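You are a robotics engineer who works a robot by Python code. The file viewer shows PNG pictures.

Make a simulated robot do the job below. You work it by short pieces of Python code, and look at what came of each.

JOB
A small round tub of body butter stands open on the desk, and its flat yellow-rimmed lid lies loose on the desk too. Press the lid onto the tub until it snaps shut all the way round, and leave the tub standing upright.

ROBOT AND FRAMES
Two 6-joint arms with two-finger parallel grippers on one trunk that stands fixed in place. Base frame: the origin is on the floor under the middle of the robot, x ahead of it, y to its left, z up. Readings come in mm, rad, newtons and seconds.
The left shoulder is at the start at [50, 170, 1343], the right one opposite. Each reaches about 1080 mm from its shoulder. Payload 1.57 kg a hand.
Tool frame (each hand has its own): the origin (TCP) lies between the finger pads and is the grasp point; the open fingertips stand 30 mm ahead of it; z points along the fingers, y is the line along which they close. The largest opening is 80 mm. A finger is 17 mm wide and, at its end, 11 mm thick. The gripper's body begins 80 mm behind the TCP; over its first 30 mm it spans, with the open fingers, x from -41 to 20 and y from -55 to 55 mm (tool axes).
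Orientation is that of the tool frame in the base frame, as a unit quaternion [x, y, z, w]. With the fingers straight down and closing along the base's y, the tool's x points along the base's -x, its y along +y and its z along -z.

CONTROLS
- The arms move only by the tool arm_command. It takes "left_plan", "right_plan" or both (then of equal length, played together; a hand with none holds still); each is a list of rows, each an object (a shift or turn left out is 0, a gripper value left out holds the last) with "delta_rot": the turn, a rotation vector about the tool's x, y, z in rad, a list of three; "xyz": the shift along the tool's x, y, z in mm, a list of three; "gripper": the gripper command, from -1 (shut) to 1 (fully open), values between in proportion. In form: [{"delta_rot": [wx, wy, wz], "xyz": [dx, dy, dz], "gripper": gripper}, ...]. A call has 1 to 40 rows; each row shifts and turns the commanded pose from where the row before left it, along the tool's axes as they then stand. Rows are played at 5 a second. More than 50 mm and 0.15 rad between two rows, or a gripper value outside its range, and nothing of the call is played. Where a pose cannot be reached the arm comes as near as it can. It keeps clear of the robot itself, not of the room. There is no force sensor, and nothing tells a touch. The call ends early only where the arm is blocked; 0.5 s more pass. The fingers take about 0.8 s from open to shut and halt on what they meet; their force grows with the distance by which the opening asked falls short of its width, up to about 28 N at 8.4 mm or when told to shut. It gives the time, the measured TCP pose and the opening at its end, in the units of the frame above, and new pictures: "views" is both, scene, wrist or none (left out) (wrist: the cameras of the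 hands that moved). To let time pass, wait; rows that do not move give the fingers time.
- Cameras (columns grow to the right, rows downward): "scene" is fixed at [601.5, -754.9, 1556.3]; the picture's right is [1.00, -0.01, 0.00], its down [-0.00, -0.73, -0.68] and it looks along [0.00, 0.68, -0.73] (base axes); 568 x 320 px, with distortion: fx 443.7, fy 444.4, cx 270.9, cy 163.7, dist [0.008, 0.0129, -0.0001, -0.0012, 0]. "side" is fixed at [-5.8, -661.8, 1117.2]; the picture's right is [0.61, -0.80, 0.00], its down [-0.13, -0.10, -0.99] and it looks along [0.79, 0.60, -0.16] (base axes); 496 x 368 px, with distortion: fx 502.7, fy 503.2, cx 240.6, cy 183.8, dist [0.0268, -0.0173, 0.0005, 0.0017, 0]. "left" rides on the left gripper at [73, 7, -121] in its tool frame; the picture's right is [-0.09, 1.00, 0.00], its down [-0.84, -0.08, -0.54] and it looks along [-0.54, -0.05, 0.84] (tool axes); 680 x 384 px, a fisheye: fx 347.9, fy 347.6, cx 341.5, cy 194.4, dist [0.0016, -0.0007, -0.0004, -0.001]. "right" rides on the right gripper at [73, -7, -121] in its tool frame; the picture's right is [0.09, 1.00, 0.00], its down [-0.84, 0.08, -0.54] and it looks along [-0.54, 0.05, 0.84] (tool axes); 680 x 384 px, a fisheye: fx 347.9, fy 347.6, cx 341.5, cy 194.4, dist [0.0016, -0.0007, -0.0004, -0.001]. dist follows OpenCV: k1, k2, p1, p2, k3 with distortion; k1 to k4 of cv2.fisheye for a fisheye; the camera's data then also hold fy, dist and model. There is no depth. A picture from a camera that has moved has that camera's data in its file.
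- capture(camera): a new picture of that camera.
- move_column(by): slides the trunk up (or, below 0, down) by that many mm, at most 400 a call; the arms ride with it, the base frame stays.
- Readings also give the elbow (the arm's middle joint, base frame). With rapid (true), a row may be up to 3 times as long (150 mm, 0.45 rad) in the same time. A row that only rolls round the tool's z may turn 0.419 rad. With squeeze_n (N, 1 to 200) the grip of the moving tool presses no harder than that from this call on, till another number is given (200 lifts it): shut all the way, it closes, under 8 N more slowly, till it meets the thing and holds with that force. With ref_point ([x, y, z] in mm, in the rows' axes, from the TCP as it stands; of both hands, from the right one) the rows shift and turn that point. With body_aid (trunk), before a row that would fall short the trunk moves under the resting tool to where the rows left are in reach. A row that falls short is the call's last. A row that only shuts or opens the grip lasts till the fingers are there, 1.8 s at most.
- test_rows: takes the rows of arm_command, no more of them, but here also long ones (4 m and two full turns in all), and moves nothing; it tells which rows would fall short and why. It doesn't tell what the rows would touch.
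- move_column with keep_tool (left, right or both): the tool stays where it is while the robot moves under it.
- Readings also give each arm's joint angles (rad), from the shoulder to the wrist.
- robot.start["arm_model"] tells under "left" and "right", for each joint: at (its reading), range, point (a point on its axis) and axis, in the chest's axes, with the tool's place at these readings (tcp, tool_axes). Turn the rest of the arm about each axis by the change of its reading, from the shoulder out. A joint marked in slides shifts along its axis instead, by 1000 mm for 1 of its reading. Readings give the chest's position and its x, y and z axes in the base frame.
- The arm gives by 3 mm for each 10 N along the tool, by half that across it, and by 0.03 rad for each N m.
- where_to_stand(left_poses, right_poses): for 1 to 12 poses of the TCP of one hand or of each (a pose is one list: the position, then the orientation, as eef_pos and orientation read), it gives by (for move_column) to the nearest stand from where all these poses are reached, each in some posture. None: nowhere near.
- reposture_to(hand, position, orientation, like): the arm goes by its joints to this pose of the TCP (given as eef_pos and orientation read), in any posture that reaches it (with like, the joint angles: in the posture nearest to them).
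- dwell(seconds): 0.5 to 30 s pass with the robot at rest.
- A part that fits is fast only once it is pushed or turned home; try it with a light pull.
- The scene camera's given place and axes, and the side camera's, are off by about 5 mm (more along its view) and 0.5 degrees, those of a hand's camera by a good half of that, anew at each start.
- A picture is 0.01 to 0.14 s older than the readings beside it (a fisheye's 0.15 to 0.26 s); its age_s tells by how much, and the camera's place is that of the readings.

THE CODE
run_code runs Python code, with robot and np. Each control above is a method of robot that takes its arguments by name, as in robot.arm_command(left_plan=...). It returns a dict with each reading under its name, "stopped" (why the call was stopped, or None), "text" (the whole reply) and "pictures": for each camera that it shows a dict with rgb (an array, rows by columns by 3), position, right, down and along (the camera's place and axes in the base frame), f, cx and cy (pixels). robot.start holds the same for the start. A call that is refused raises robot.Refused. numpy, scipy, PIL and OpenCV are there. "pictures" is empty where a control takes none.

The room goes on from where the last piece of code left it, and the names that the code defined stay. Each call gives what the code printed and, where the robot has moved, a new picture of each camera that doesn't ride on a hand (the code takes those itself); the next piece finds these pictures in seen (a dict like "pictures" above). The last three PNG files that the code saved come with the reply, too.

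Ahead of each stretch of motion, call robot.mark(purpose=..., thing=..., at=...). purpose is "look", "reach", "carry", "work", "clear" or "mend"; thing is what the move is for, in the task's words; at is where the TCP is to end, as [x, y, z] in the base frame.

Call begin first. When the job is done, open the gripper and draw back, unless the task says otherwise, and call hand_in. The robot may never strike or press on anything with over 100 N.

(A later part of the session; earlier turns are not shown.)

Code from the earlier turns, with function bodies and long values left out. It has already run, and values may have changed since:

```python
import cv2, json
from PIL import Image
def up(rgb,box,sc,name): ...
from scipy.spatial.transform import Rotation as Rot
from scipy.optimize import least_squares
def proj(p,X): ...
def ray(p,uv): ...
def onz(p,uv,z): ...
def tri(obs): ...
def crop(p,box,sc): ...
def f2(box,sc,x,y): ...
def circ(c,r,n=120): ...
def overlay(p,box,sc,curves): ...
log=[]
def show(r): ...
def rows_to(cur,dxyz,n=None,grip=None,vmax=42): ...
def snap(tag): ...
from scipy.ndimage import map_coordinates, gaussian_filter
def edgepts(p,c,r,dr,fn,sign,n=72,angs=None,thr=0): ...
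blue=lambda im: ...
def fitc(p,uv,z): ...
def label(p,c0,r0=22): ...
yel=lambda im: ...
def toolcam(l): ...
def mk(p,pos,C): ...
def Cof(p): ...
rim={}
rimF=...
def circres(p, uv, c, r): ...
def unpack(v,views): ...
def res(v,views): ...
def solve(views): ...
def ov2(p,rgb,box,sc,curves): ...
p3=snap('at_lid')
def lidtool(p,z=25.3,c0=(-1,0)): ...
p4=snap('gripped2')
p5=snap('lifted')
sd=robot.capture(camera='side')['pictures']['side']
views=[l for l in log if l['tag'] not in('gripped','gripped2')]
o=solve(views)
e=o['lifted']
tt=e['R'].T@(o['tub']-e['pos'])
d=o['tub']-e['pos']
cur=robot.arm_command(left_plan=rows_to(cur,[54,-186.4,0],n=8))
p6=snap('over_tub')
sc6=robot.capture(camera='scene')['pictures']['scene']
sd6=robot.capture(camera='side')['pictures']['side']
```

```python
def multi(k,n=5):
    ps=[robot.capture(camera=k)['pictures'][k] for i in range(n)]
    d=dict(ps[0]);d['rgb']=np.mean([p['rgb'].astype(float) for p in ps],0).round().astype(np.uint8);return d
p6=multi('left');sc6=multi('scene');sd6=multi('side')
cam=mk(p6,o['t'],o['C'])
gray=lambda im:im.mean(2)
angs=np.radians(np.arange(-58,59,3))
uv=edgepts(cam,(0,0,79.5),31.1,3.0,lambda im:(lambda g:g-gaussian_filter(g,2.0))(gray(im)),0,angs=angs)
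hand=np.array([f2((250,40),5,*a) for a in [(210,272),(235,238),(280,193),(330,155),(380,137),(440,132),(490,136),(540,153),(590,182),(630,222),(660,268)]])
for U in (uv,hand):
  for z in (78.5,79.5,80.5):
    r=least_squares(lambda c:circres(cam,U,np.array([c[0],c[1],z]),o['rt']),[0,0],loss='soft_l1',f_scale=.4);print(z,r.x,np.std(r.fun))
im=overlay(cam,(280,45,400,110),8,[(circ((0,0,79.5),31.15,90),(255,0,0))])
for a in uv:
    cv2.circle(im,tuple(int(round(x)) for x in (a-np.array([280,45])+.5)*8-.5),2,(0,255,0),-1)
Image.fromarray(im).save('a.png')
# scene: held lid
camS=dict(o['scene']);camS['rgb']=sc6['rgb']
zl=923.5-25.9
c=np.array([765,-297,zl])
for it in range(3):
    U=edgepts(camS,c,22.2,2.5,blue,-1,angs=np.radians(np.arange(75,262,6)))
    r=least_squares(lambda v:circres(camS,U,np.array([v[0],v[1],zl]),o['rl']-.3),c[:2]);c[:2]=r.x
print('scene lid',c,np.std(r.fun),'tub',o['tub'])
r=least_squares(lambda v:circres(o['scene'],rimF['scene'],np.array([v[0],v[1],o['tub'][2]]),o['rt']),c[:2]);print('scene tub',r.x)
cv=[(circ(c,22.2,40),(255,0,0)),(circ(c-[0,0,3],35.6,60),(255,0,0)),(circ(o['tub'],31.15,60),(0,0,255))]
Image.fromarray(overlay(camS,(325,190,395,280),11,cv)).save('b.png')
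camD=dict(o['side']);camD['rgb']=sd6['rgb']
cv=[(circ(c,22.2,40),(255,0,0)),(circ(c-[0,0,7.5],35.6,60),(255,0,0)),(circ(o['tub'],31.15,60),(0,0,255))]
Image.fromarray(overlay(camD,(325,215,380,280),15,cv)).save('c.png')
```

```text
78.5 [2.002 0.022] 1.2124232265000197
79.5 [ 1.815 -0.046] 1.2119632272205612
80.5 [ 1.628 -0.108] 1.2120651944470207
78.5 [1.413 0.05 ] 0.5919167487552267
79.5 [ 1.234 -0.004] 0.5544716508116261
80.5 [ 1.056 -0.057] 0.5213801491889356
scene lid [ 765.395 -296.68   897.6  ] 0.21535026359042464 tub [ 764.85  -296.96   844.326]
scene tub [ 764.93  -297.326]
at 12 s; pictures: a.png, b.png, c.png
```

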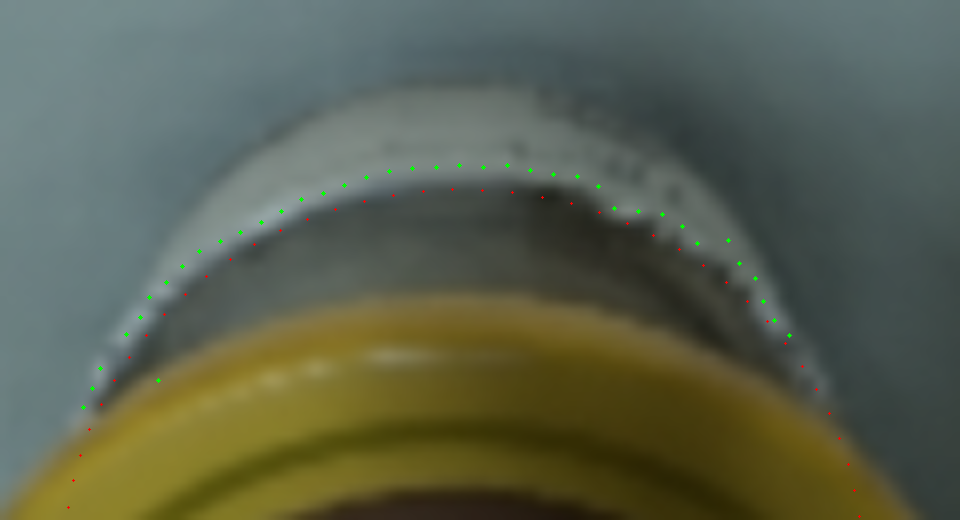

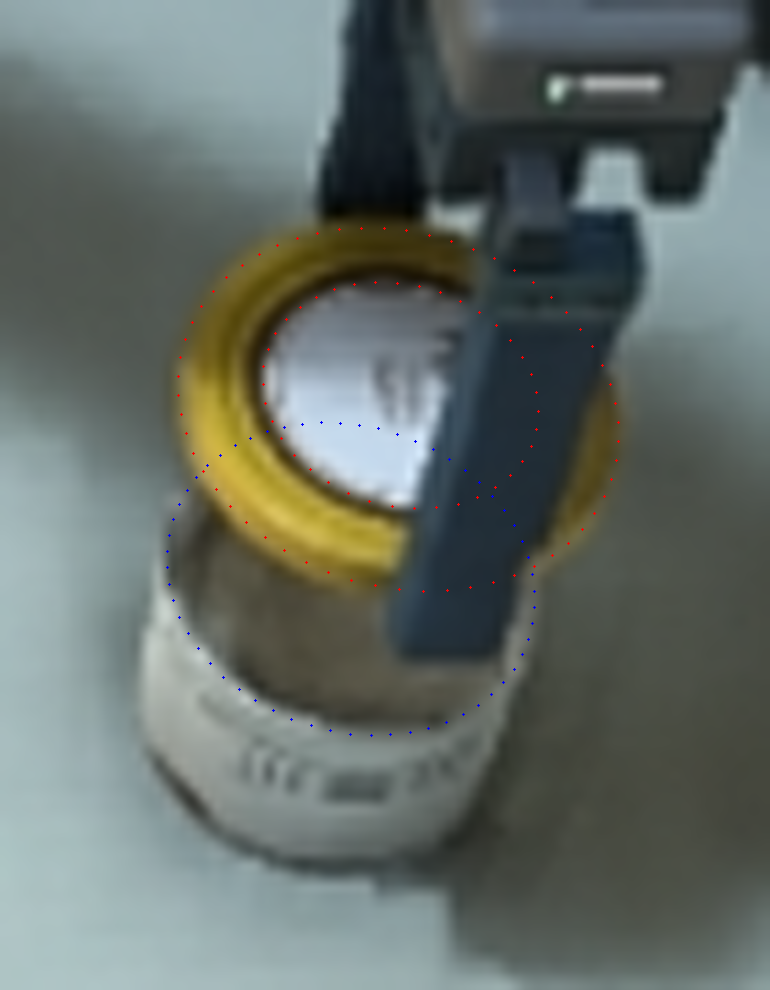

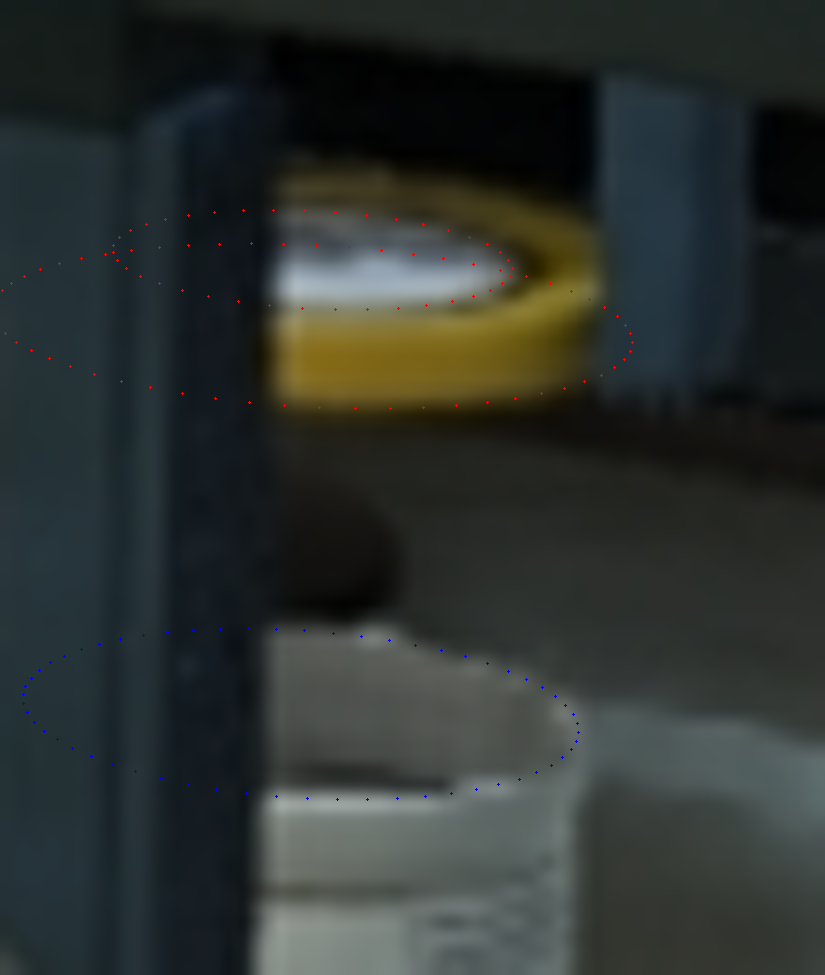

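```python
robot.mark(purpose='carry',thing='lid',at=[765,-297,881])
cur=robot.arm_command(left_plan=[{'xyz':[0.9,-0.1,0]}]);show(cur);print(cur['left_joint angles'])
cur=robot.move_column(by=-42);show(cur);print(cur['left_joint angles'])
def look(tag,zl):
    global ph,ps,pd
    ph=multi('left',3);ps=multi('scene',5);pd=multi('side',5)
    pics[tag]=(ph,ps,pd)
    print('lid in tool',lidtool(ph))
    camS=dict(o['scene']);camS['rgb']=ps['rgb']
    c=np.array([765,-297,zl])
    for it in range(3):
        U=edgepts(camS,c,22.2,2.5,blue,-1,angs=np.radians(np.arange(75,262,6)))
        r=least_squares(lambda v:circres(camS,U,np.array([v[0],v[1],zl]),o['rl']-.3),c[:2]);c[:2]=r.x
    print('scene lid at assumed z',c,np.std(r.fun))
    r=least_squares(lambda v:circres(camS,U,np.array([v[0],-296.8,v[1]]),o['rl']-.3),[765,zl]);print('scene lid x,z at y=-296.8',r.x)
    Image.fromarray(crop(ph,(250,50,430,230),5)).save('a.png')
    Image.fromarray(crop(ps,(325,205,390,280),12)).save('b.png')
    Image.fromarray(crop(pd,(315,235,385,305),12)).save('c.png')
pics={}
look('near',897.6-42)
```

```text
{'stopped': None, 'clock': 12.7, 'left_eef_pos': [764.3, -297.6, 924.0], 'left_orientation': [-0.001, 1.0, 0.002, -0.002], 'left_opening': 71.3, 'right_eef_pos': [470.4, -471.6, 923.6], 'chest position': [1.0, -0.6, 1145.1]}
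[-0.579, 0.0, 0.216, 0.237, -0.002, -1.574, 0.579]
{'stopped': None, 'clock': 13.8, 'left_eef_pos': [764.4, -296.2, 880.5], 'left_orientation': [0.0, 1.0, 0.002, -0.002], 'left_opening': 71.3, 'right_eef_pos': [470.3, -472.7, 881.6], 'chest position': [2.3, -2.0, 1102.2]}
[-0.579, 0.0, 0.216, 0.237, -0.002, -1.574, 0.579]
lid in tool (array([ 0.127, -0.202, 22.2  ]), np.float64(0.07169019041353081), array([-0.207, -0.237, 25.973]), np.float64(0.1362684256865022))
scene lid at assumed z [ 764.091 -296.558  855.6  ] 0.141669567979651
scene lid x,z at y=-296.8 [764.019 855.966]
at 14 s; pictures: scene, side, a.png, b.png, c.png
```

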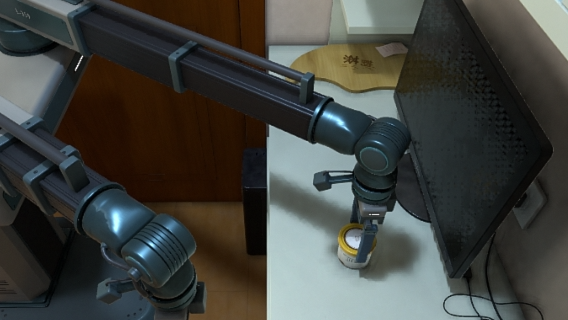

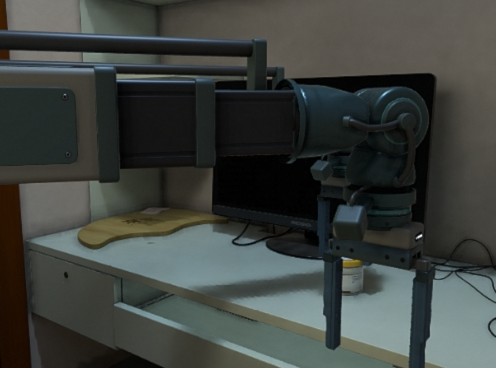

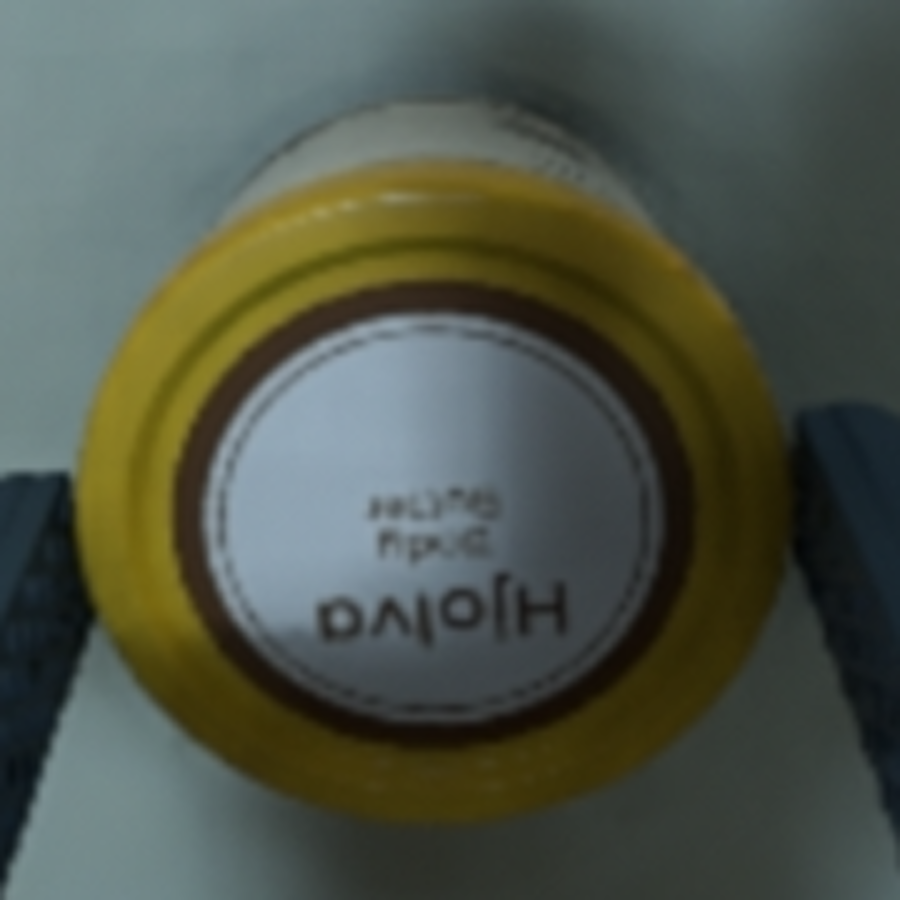

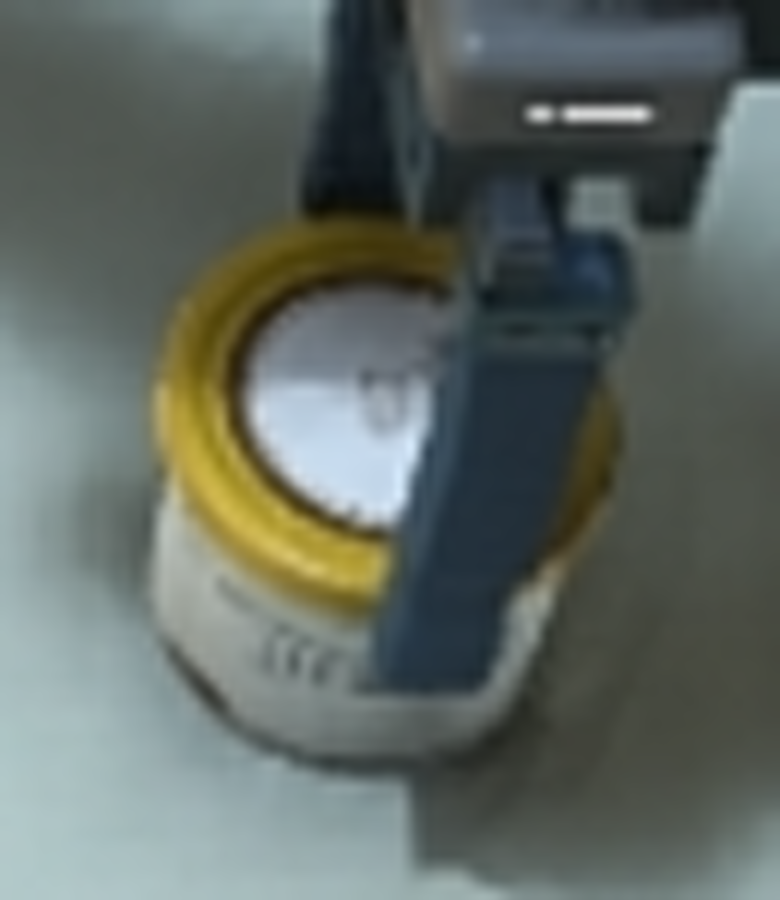

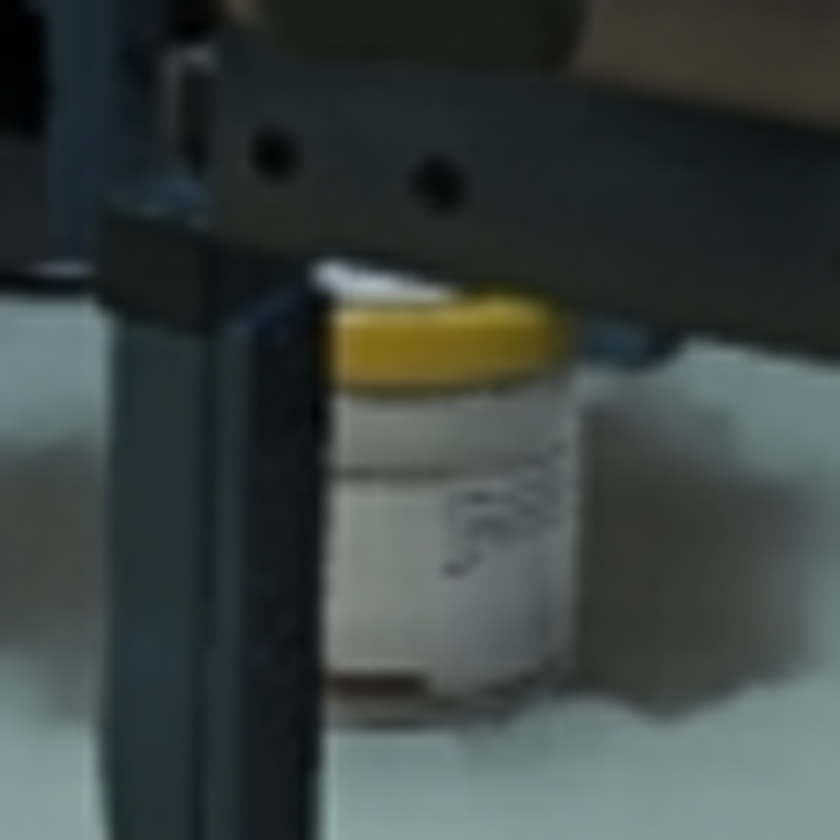

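```python
def sidegauge(pd):
    im=pd['rgb'].astype(float);out=[]
    for x in (345,348,351,354,357):
        col=im[252:280,x-1:x+2].mean(1)
        ys=np.linspace(0,len(col)-1,(len(col)-1)*20+1)
        b=map_coordinates(col[:,2],[ys],order=3);y_=map_coordinates((col[:,0]+col[:,1])/2-col[:,2],[ys],order=3)
        i=np.argmax(y_);seg=slice(i,i+120)
        out.append((round(252+ys[i+np.argmax(np.gradient(b)[seg])],2),round(252+ys[i+np.argmin(np.gradient(y_)[seg])],2)))
    return out
print(sidegauge(pd))
robot.mark(purpose='carry',thing='lid',at=[765,-297,870])
cur=robot.move_column(by=-11);show(cur);print(cur['left_joint angles'],cur['trunk travel left (down, up)'])
look('set',897.6-53)
print(sidegauge(pd))
```

```text
[(np.float64(267.8), np.float64(266.4)), (np.float64(268.1), np.float64(266.45)), (np.float64(267.75), np.float64(266.4)), (np.float64(267.5), np.float64(266.25)), (np.float64(267.35), np.float64(265.7))]
{'stopped': None, 'clock': 14.5, 'left_eef_pos': [763.6, -296.6, 870.7], 'left_orientation': [-0.001, 1.0, 0.002, -0.001], 'left_opening': 71.1, 'right_eef_pos': [470.3, -470.4, 871.6], 'chest position': [1.0, -0.3, 1091.9]}
[-0.579, 0.0, 0.216, 0.237, -0.002, -1.574, 0.579] [-597.0, 373.0]
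lid in tool (array([ 0.112, -0.2  , 22.399]), np.float64(0.1755630963340146), array([ 0.444, -0.162, 24.674]), np.float64(0.3321574540445737))
scene lid at assumed z [ 764.331 -295.571  844.6  ] 0.17017787128760506
scene lid x,z at y=-296.8 [763.969 846.475]
[(np.float64(274.85), np.float64(271.65)), (np.float64(275.3), np.float64(271.8)), (np.float64(274.7), np.float64(271.7)), (np.float64(274.35), np.float64(271.65)), (np.float64(274.3), np.float64(271.45))]
at 14 s; pictures: scene, side, a.png, b.png, c.png
```

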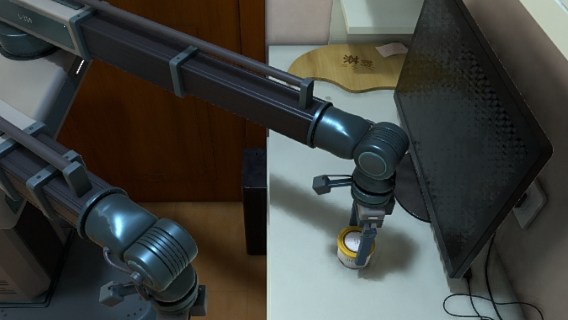

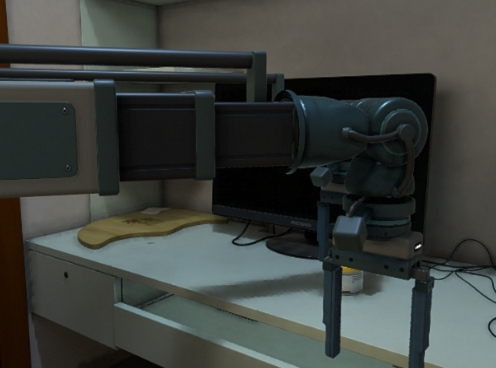

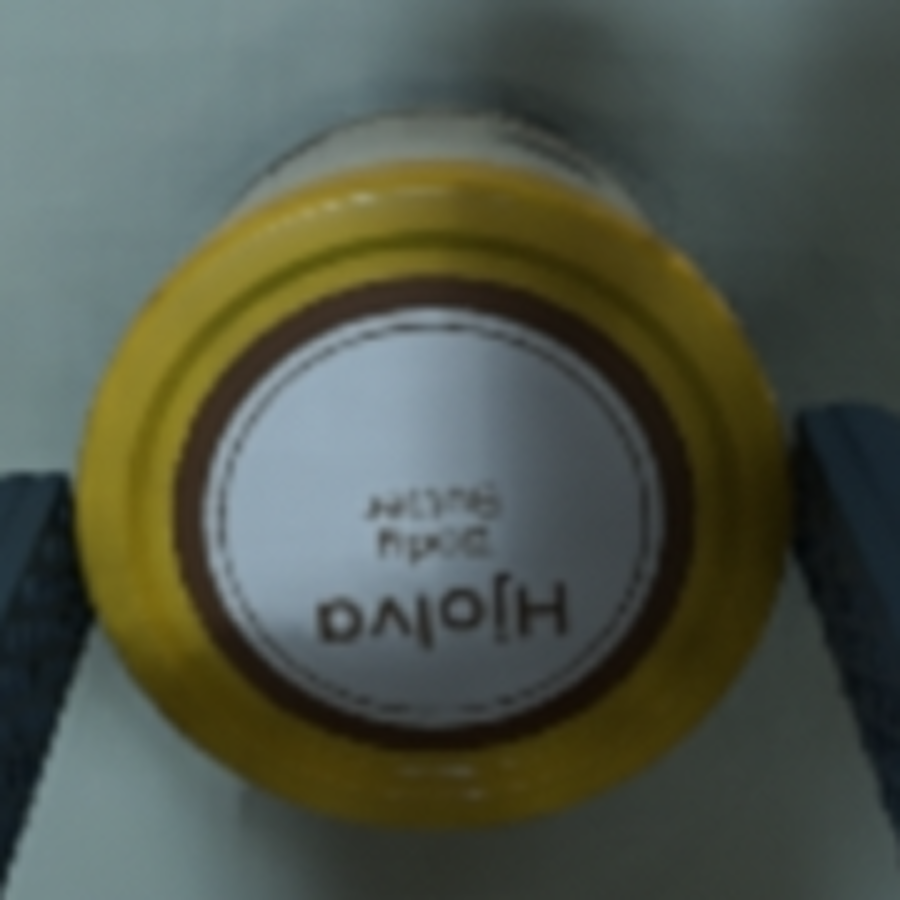

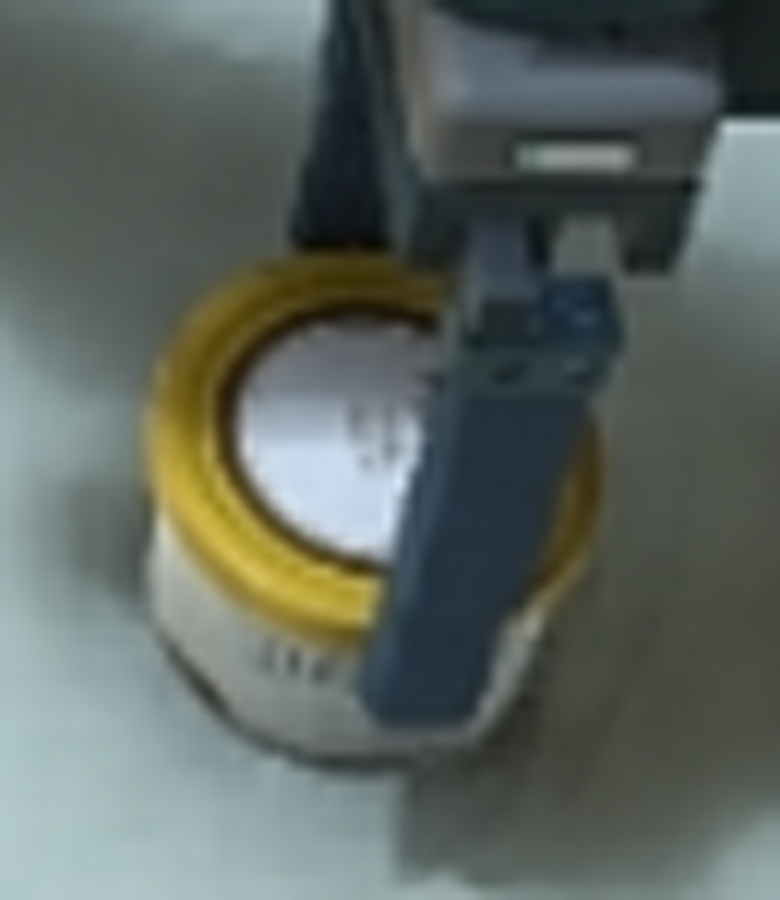

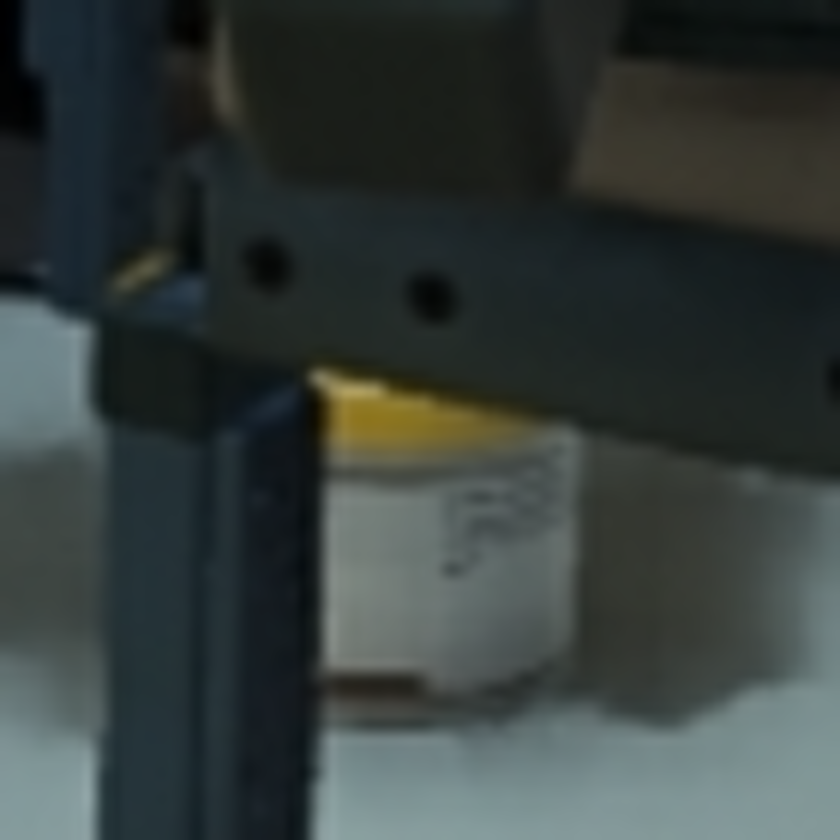

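```python
def edges3(cam,c,Rl,r,dr,fn,sign,angs,dz=0):
    img=gaussian_filter(fn(cam['rgb'].astype(float)),0.5);out=[]
    for t in angs:
        rr=np.linspace(r-dr,r+dr,121)
        X=np.c_[rr*np.cos(t),rr*np.sin(t),np.full(len(rr),dz)]@Rl.T+c
        uv=proj(cam,X);v=map_coordinates(img,[uv[:,1],uv[:,0]],order=3,mode='nearest')
        g=sign*np.gradient(v);i=np.argmax(g)
        if 1<i<119: out.append(uv[i])
    return np.array(out)
def cres3(cam,uv,c,Rl,r,dz=0):
    d=dict(cam);d['position']=Rl.T@(cam['position']-c);d['right']=Rl.T@cam['right'];d['down']=Rl.T@cam['down'];d['along']=Rl.T@cam['along']
    return circres(d,uv,np.array([0,0,dz]),r)
def lidpose(p,c0=(0,0,25.5),angs=np.radians(np.arange(0,360,3)),rl=22.29):
    cam=mk(p,o['t'],o['C']);v=np.array([*c0,0,0.])
    for it in range(3):
        Rl=Rot.from_rotvec([v[3],v[4],0]).as_matrix()
        U=edges3(cam,v[:3],Rl,rl,1.6,blue,-1,angs)
        r=least_squares(lambda w:cres3(cam,U,w[:3],Rot.from_rotvec([w[3],w[4],0]).as_matrix(),rl),v,x_scale=[1,1,1,.02,.02],loss='soft_l1',f_scale=.2);v=r.x
    return v[:3].round(2),np.degrees(v[3:]).round(2),np.std(r.fun).round(3)
for n,p in (('at_lid',p3),('grip',p4),('lift',p5),('over',p6),('near',pics['near'][0]),('set',pics['set'][0])):
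    print(n,lidpose(p))
A=pics['near'][0];B=pics['set'][0]
Image.fromarray(np.hstack([crop(A,(255,60,420,225),4),crop(B,(255,60,420,225),4)])).save('a.png')
A=pics['near'][1];B=pics['set'][1]
Image.fromarray(np.hstack([crop(A,(332,215,382,275),12),crop(B,(332,215,382,275),12)])).save('b.png')
```

```text
at_lid (array([-1.22,  2.13, 25.85]), array([ 0.08, -0.17]), np.float64(0.126))
grip (array([-0.14, -0.21, 25.86]), array([0.29, 0.04]), np.float64(0.136))
lift (array([-0.17, -0.22, 25.93]), array([0.24, 0.02]), np.float64(0.137))
over (array([-0.19, -0.22, 25.96]), array([ 0.28, -0.03]), np.float64(0.13))
near (array([-0.16, -0.22, 25.89]), array([0.22, 0.03]), np.float64(0.135))
set (array([-0.12, -0.21, 26.02]), array([ 0.41, -2.31]), np.float64(0.141))
at 14 s; pictures: a.png, b.png
```

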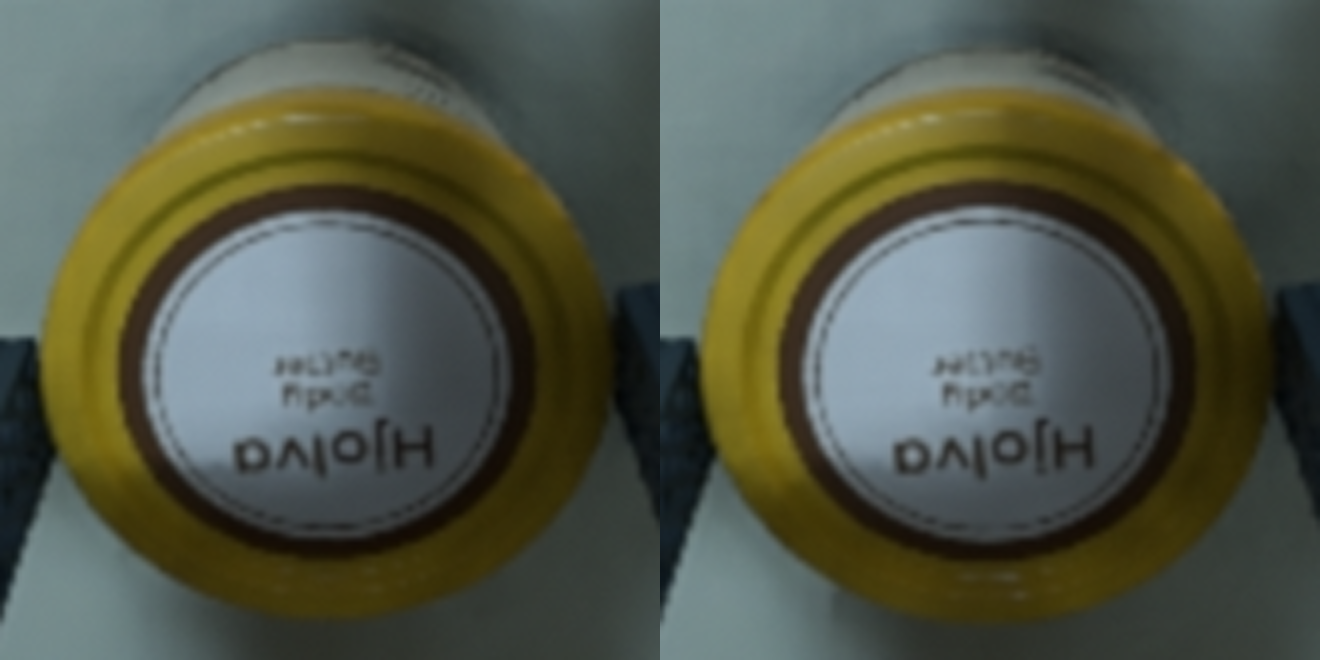

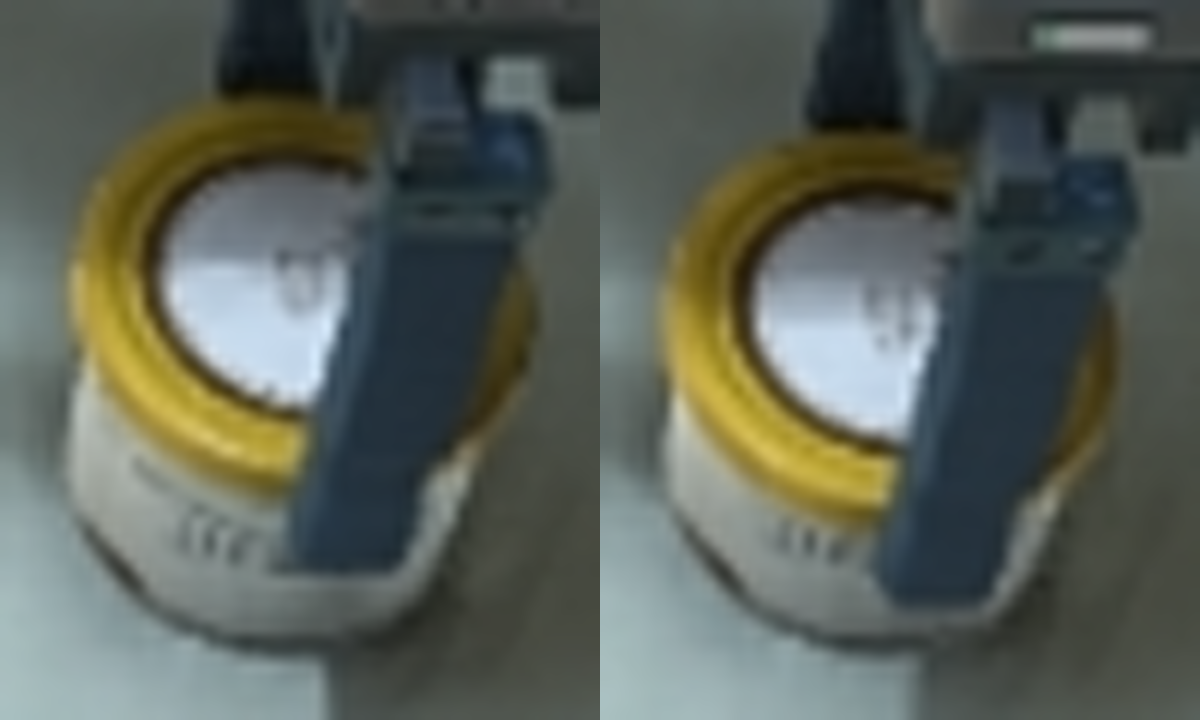

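```python
robot.mark(purpose='work',thing='lid',at=[765,-297,868])
cur=robot.move_column(by=-8);show(cur);print(cur['left_joint angles'],cur['trunk travel left (down, up)'])
look('press1',845)
print(lidpose(ph))
A=pics['set'][1];B=ps
Image.fromarray(np.hstack([crop(A,(332,215,382,275),12),crop(B,(332,215,382,275),12)])).save('b.png')
```

```text
{'stopped': None, 'clock': 15.2, 'left_eef_pos': [764.5, -297.9, 866.3], 'left_orientation': [0.0, 1.0, 0.001, -0.001], 'left_opening': 71.3, 'right_eef_pos': [469.0, -470.5, 864.7], 'chest position': [-0.7, -0.4, 1082.6]}
[-0.578, 0.0, 0.216, 0.237, 0.0, -1.573, 0.579] [-589.0, 381.0]
lid in tool (array([-2.772, -0.465, 22.864]), np.float64(0.06517346479658227), array([-0.855, -0.245, 21.596]), np.float64(0.12648983152568796))
scene lid at assumed z [ 764 -295  845] 0.10930521468911791
scene lid x,z at y=-296.8 [763.861 846.717]
(array([-0.63, -0.19, 21.45]), array([0.1 , 1.41]), np.float64(0.87))
at 15 s; pictures: scene, side, a.png, c.png, b.png
```

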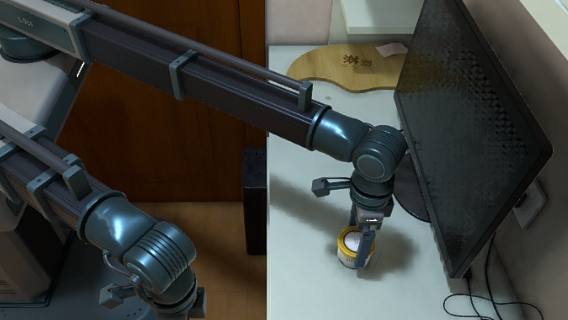

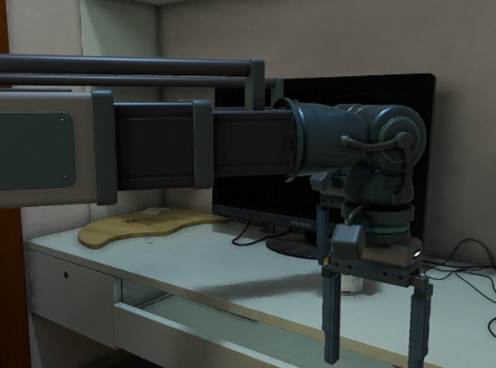

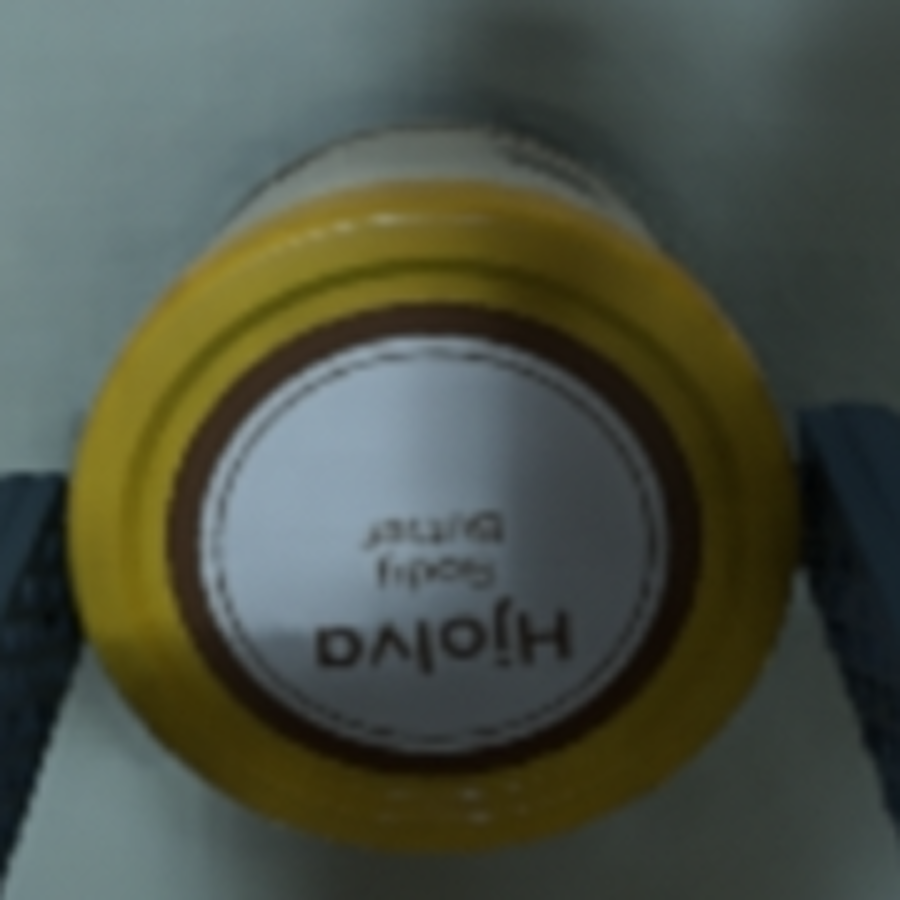

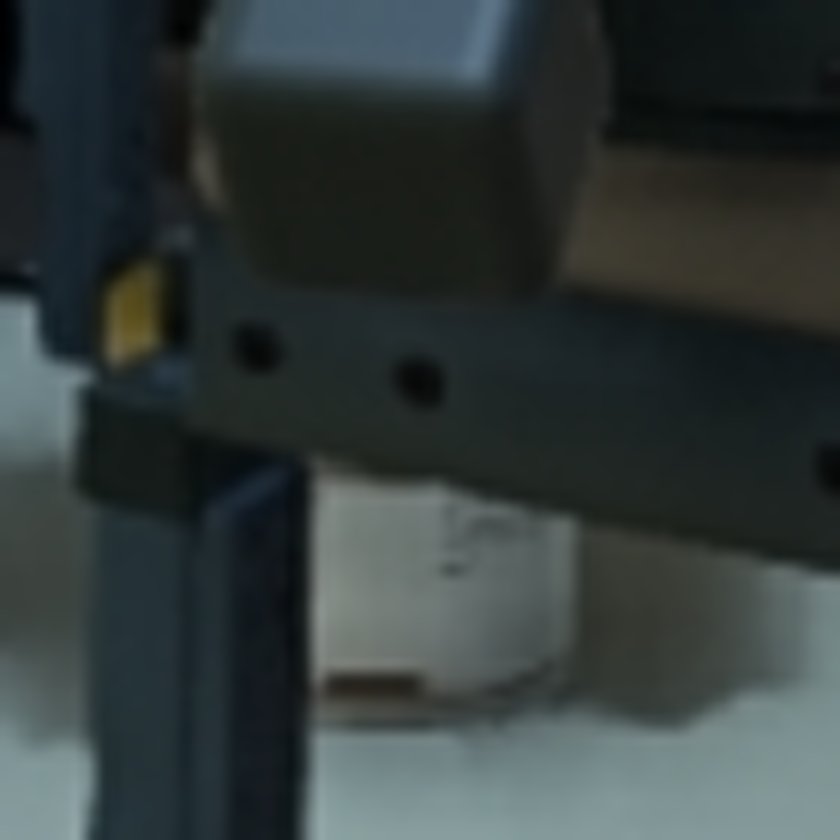

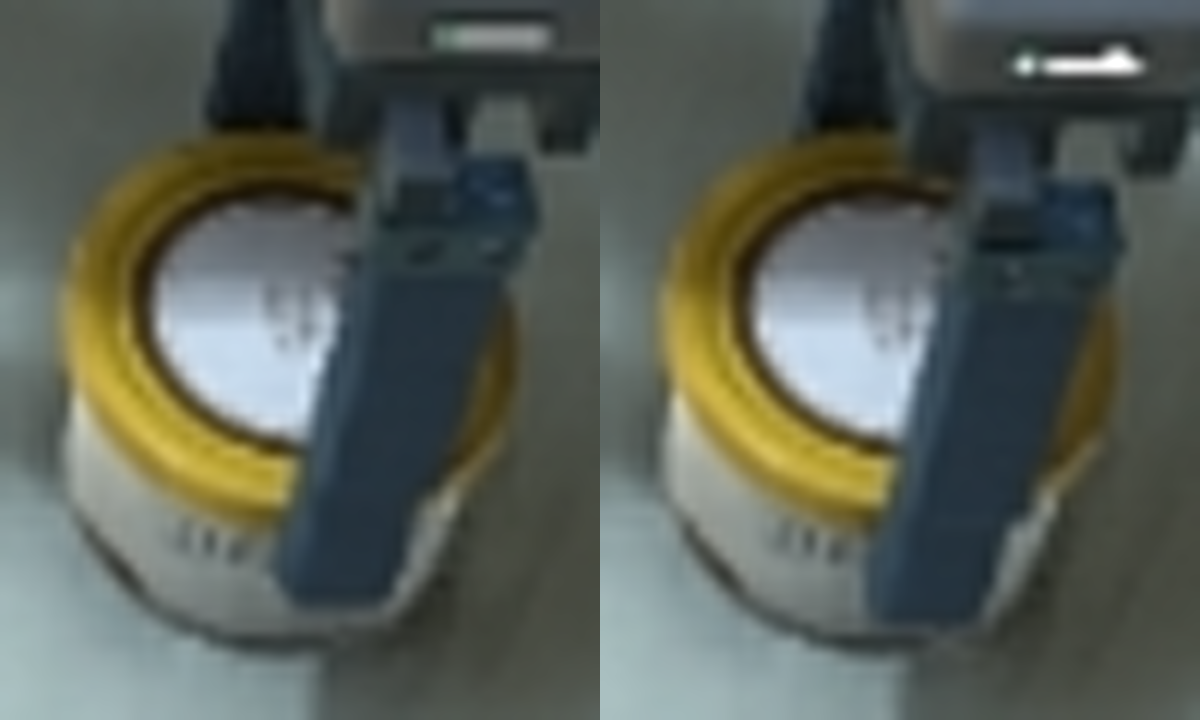

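```python
print(lidpose(ph,c0=(-0.85,-0.25,21.6)))
def tubbottom(p,z0):
    cam=mk(p,o['t'],o['C'])
    U=edgepts(cam,(0,0,z0),29.5,3.5,lambda im:-(lambda g:g-gaussian_filter(g,1.5))(gray(im)),0,angs=np.radians(np.arange(-42,5,2)))
    out=[]
    r=least_squares(lambda c:circres(cam,U,np.array([c[0],c[1],z0]),29.5),[0,0],loss='soft_l1',f_scale=.3)
    return r.x,np.std(r.fun)
for k,z0 in (('near',85.5),('set',76.5),('press1',72)):
    print(k,tubbottom(pics[k][0],z0))
Image.fromarray(ph['rgb']).save('a.png')
```

```text
(array([-0.87, -0.23, 21.66]), array([ 0.44, -0.13]), np.float64(0.121))
near (array([-0.225, -1.043]), np.float64(0.22208429783474967))
set (array([ 0.256, -0.907]), np.float64(0.8641132543107438))
press1 (array([-0.554, -1.178]), np.float64(0.24797509114813784))
at 15 s; pictures: a.png
```

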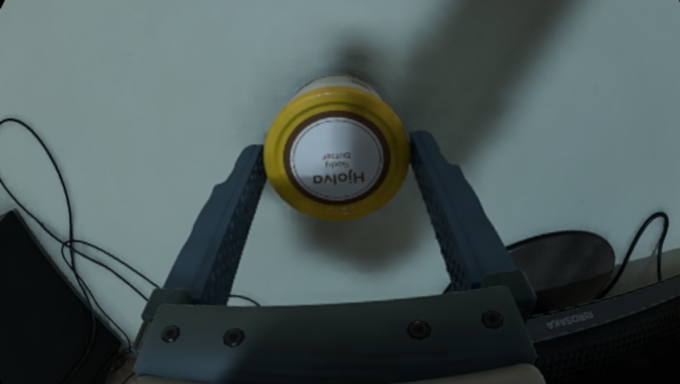

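```python
robot.mark(purpose='reach',thing='lid',at=[764,-297,884])
cur=robot.arm_command(left_plan=[{'gripper':1.0}]);show(cur)
cur=robot.move_column(by=21);show(cur);print(cur['left_joint angles'],cur['trunk travel left (down, up)'])
look('released',846.7)
print(lidpose(ph,c0=(-0.3,-0.25,37)),tubbottom(ph,87.5))
print(sidegauge(pd))
```

```text
{'stopped': None, 'clock': 16.2, 'left_eef_pos': [764.9, -297.0, 862.2], 'left_orientation': [0.0, 1.0, 0.001, -0.001], 'left_opening': 80.1, 'right_eef_pos': [470.3, -470.6, 861.4], 'chest position': [1.6, -2.0, 1084.3]}
{'stopped': None, 'clock': 17.1, 'left_eef_pos': [765.8, -297.2, 884.8], 'left_orientation': [0.0, 1.0, 0.001, -0.001], 'left_opening': 80.1, 'right_eef_pos': [469.4, -470.6, 883.9], 'chest position': [2.8, 0.2, 1104.0]}
[-0.579, 0.0, 0.215, 0.237, 0.0, -1.571, 0.579] [-610.0, 360.0]
lid in tool (array([ 2.353,  0.65 , 23.181]), np.float64(0.6276809933004306), array([ 4.864,  0.916, 19.957]), np.float64(1.2527294848077837))
scene lid at assumed z [ 764.187 -296.568  846.7  ] 0.12039509044675764
scene lid x,z at y=-296.8 [764.119 847.054]
(array([-0.53,  0.1 , 38.17]), array([ 0.25, -0.07]), np.float64(0.14)) (array([ 0.361, -0.484]), np.float64(0.194282858490162))
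[(np.float64(274.7), np.float64(271.45)), (np.float64(270.65), np.float64(271.45)), (np.float64(270.8), np.float64(271.45)), (np.float64(270.75), np.float64(271.3)), (np.float64(270.45), np.float64(270.8))]
at 17 s; pictures: scene, side, a.png, b.png, c.png
```

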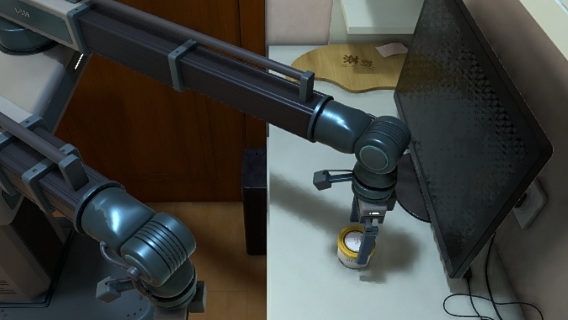

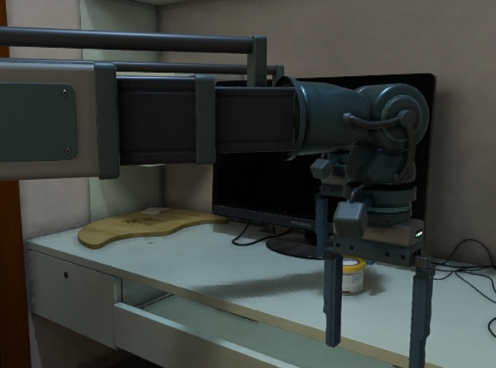

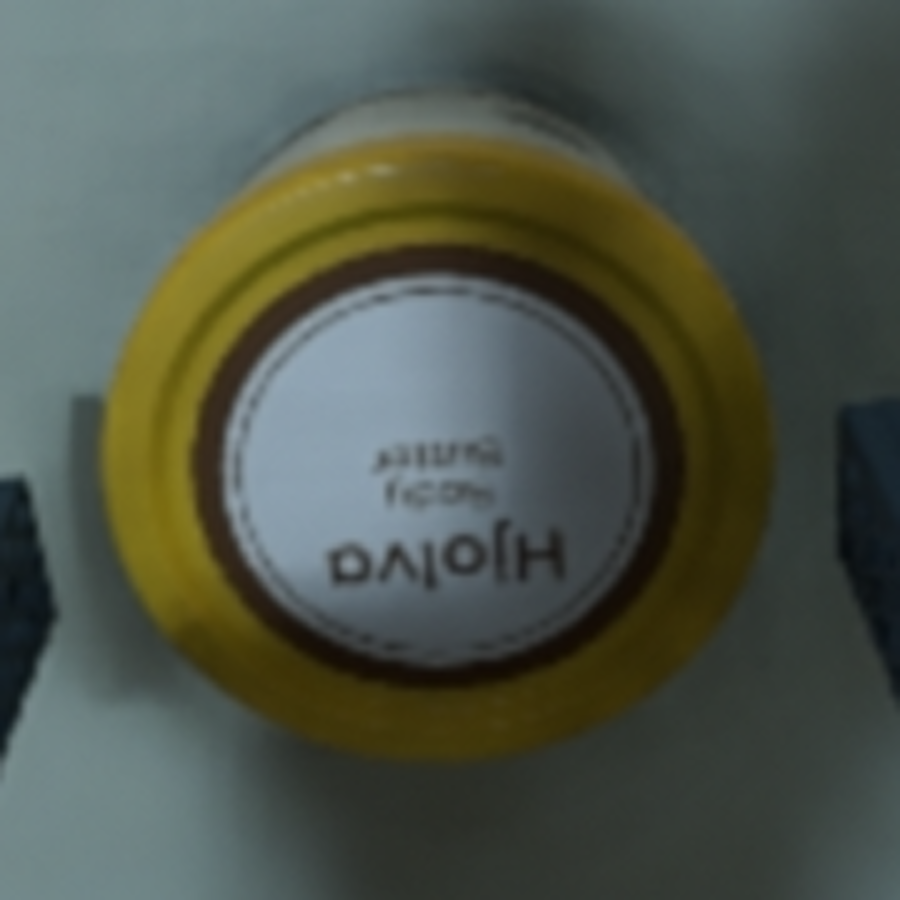

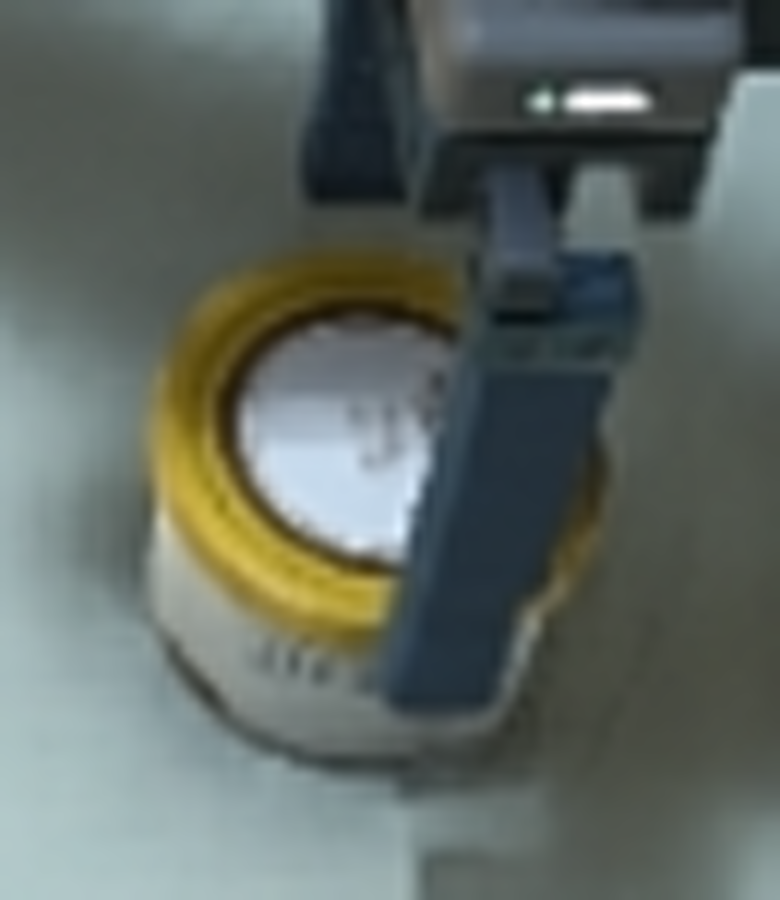

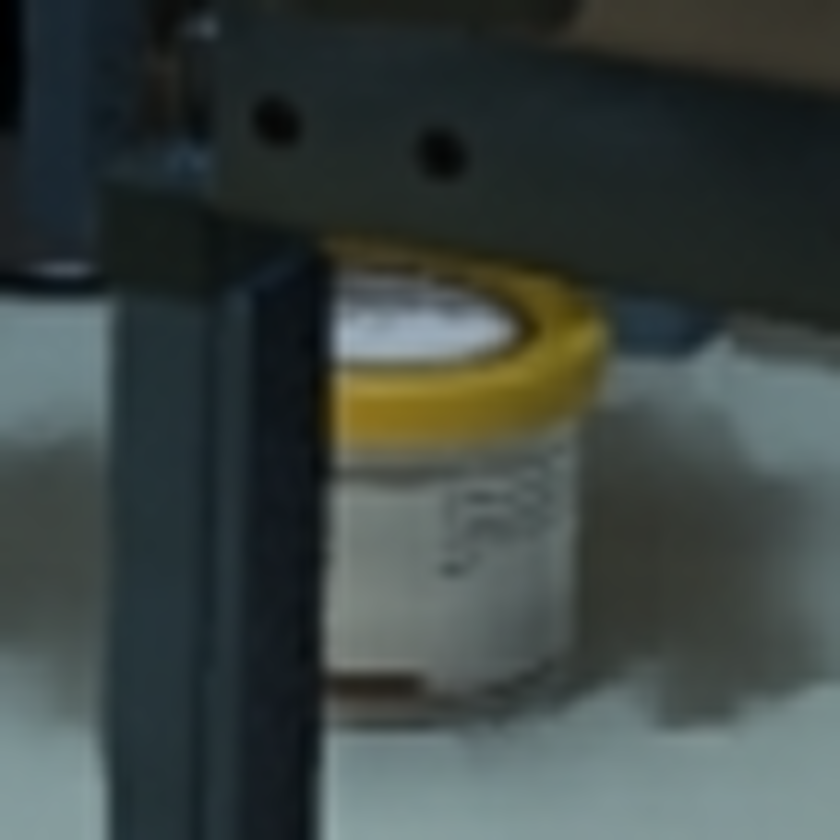

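```python
robot.mark(purpose='work',thing='lid',at=[764,-297,876])
cur=robot.arm_command(left_plan=[{'gripper':0.1}]);show(cur)
pre=multi('left',3);pre_s=multi('scene',5)
cur=robot.move_column(by=-22);show(cur);print(cur['left_joint angles'],cur['trunk travel left (down, up)'])
ph=multi('left',3);ps=multi('scene',5);pd=multi('side',5);pics['press2']=(ph,ps,pd)
angs=np.radians(np.r_[np.arange(-55,56,3),np.arange(140,221,3)])
print(lidpose(pre,c0=(-0.5,0.1,38),angs=angs),tubbottom(pre,87.5))
print(lidpose(ph,c0=(-0.5,0.1,30.5),angs=angs),tubbottom(ph,79))
Image.fromarray(np.hstack([crop(pre,(255,60,420,225),4),crop(ph,(255,60,420,225),4)])).save('a.png')
Image.fromarray(np.hstack([crop(pre_s,(332,215,382,275),12),crop(ps,(332,215,382,275),12)])).save('b.png')
Image.fromarray(crop(pd,(315,235,385,305),12)).save('c.png')
```

```text
{'stopped': None, 'clock': 18.3, 'left_eef_pos': [765.7, -297.0, 884.8], 'left_orientation': [0.0, 1.0, 0.002, -0.001], 'left_opening': 44.2, 'right_eef_pos': [469.3, -470.5, 883.9], 'chest position': [2.7, 0.2, 1103.9]}
{'stopped': 'the arm was blocked; the commanded pose is now the measured one', 'clock': 19.2, 'left_eef_pos': [765.4, -295.8, 879.8], 'left_orientation': [-0.001, 1.0, 0.0, 0.002], 'left_opening': 44.2, 'right_eef_pos': [468.0, -471.1, 880.5], 'chest position': [-1.3, -0.1, 1098.3]}
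[-0.579, 0.0, 0.216, 0.237, -0.002, -1.567, 0.579] [-605.0, 365.0]
(array([-0.28,  0.13, 37.  ]), array([0.33, 0.32]), np.float64(0.139)) (array([ 0.199, -0.653]), np.float64(0.27264374515050827))
(array([-0.22,  0.07, 32.43]), array([-0.43, -3.24]), np.float64(0.136)) (array([1.733, 0.289]), np.float64(1.0219973827619608))
at 19 s; pictures: scene, side, a.png, b.png, c.png
```

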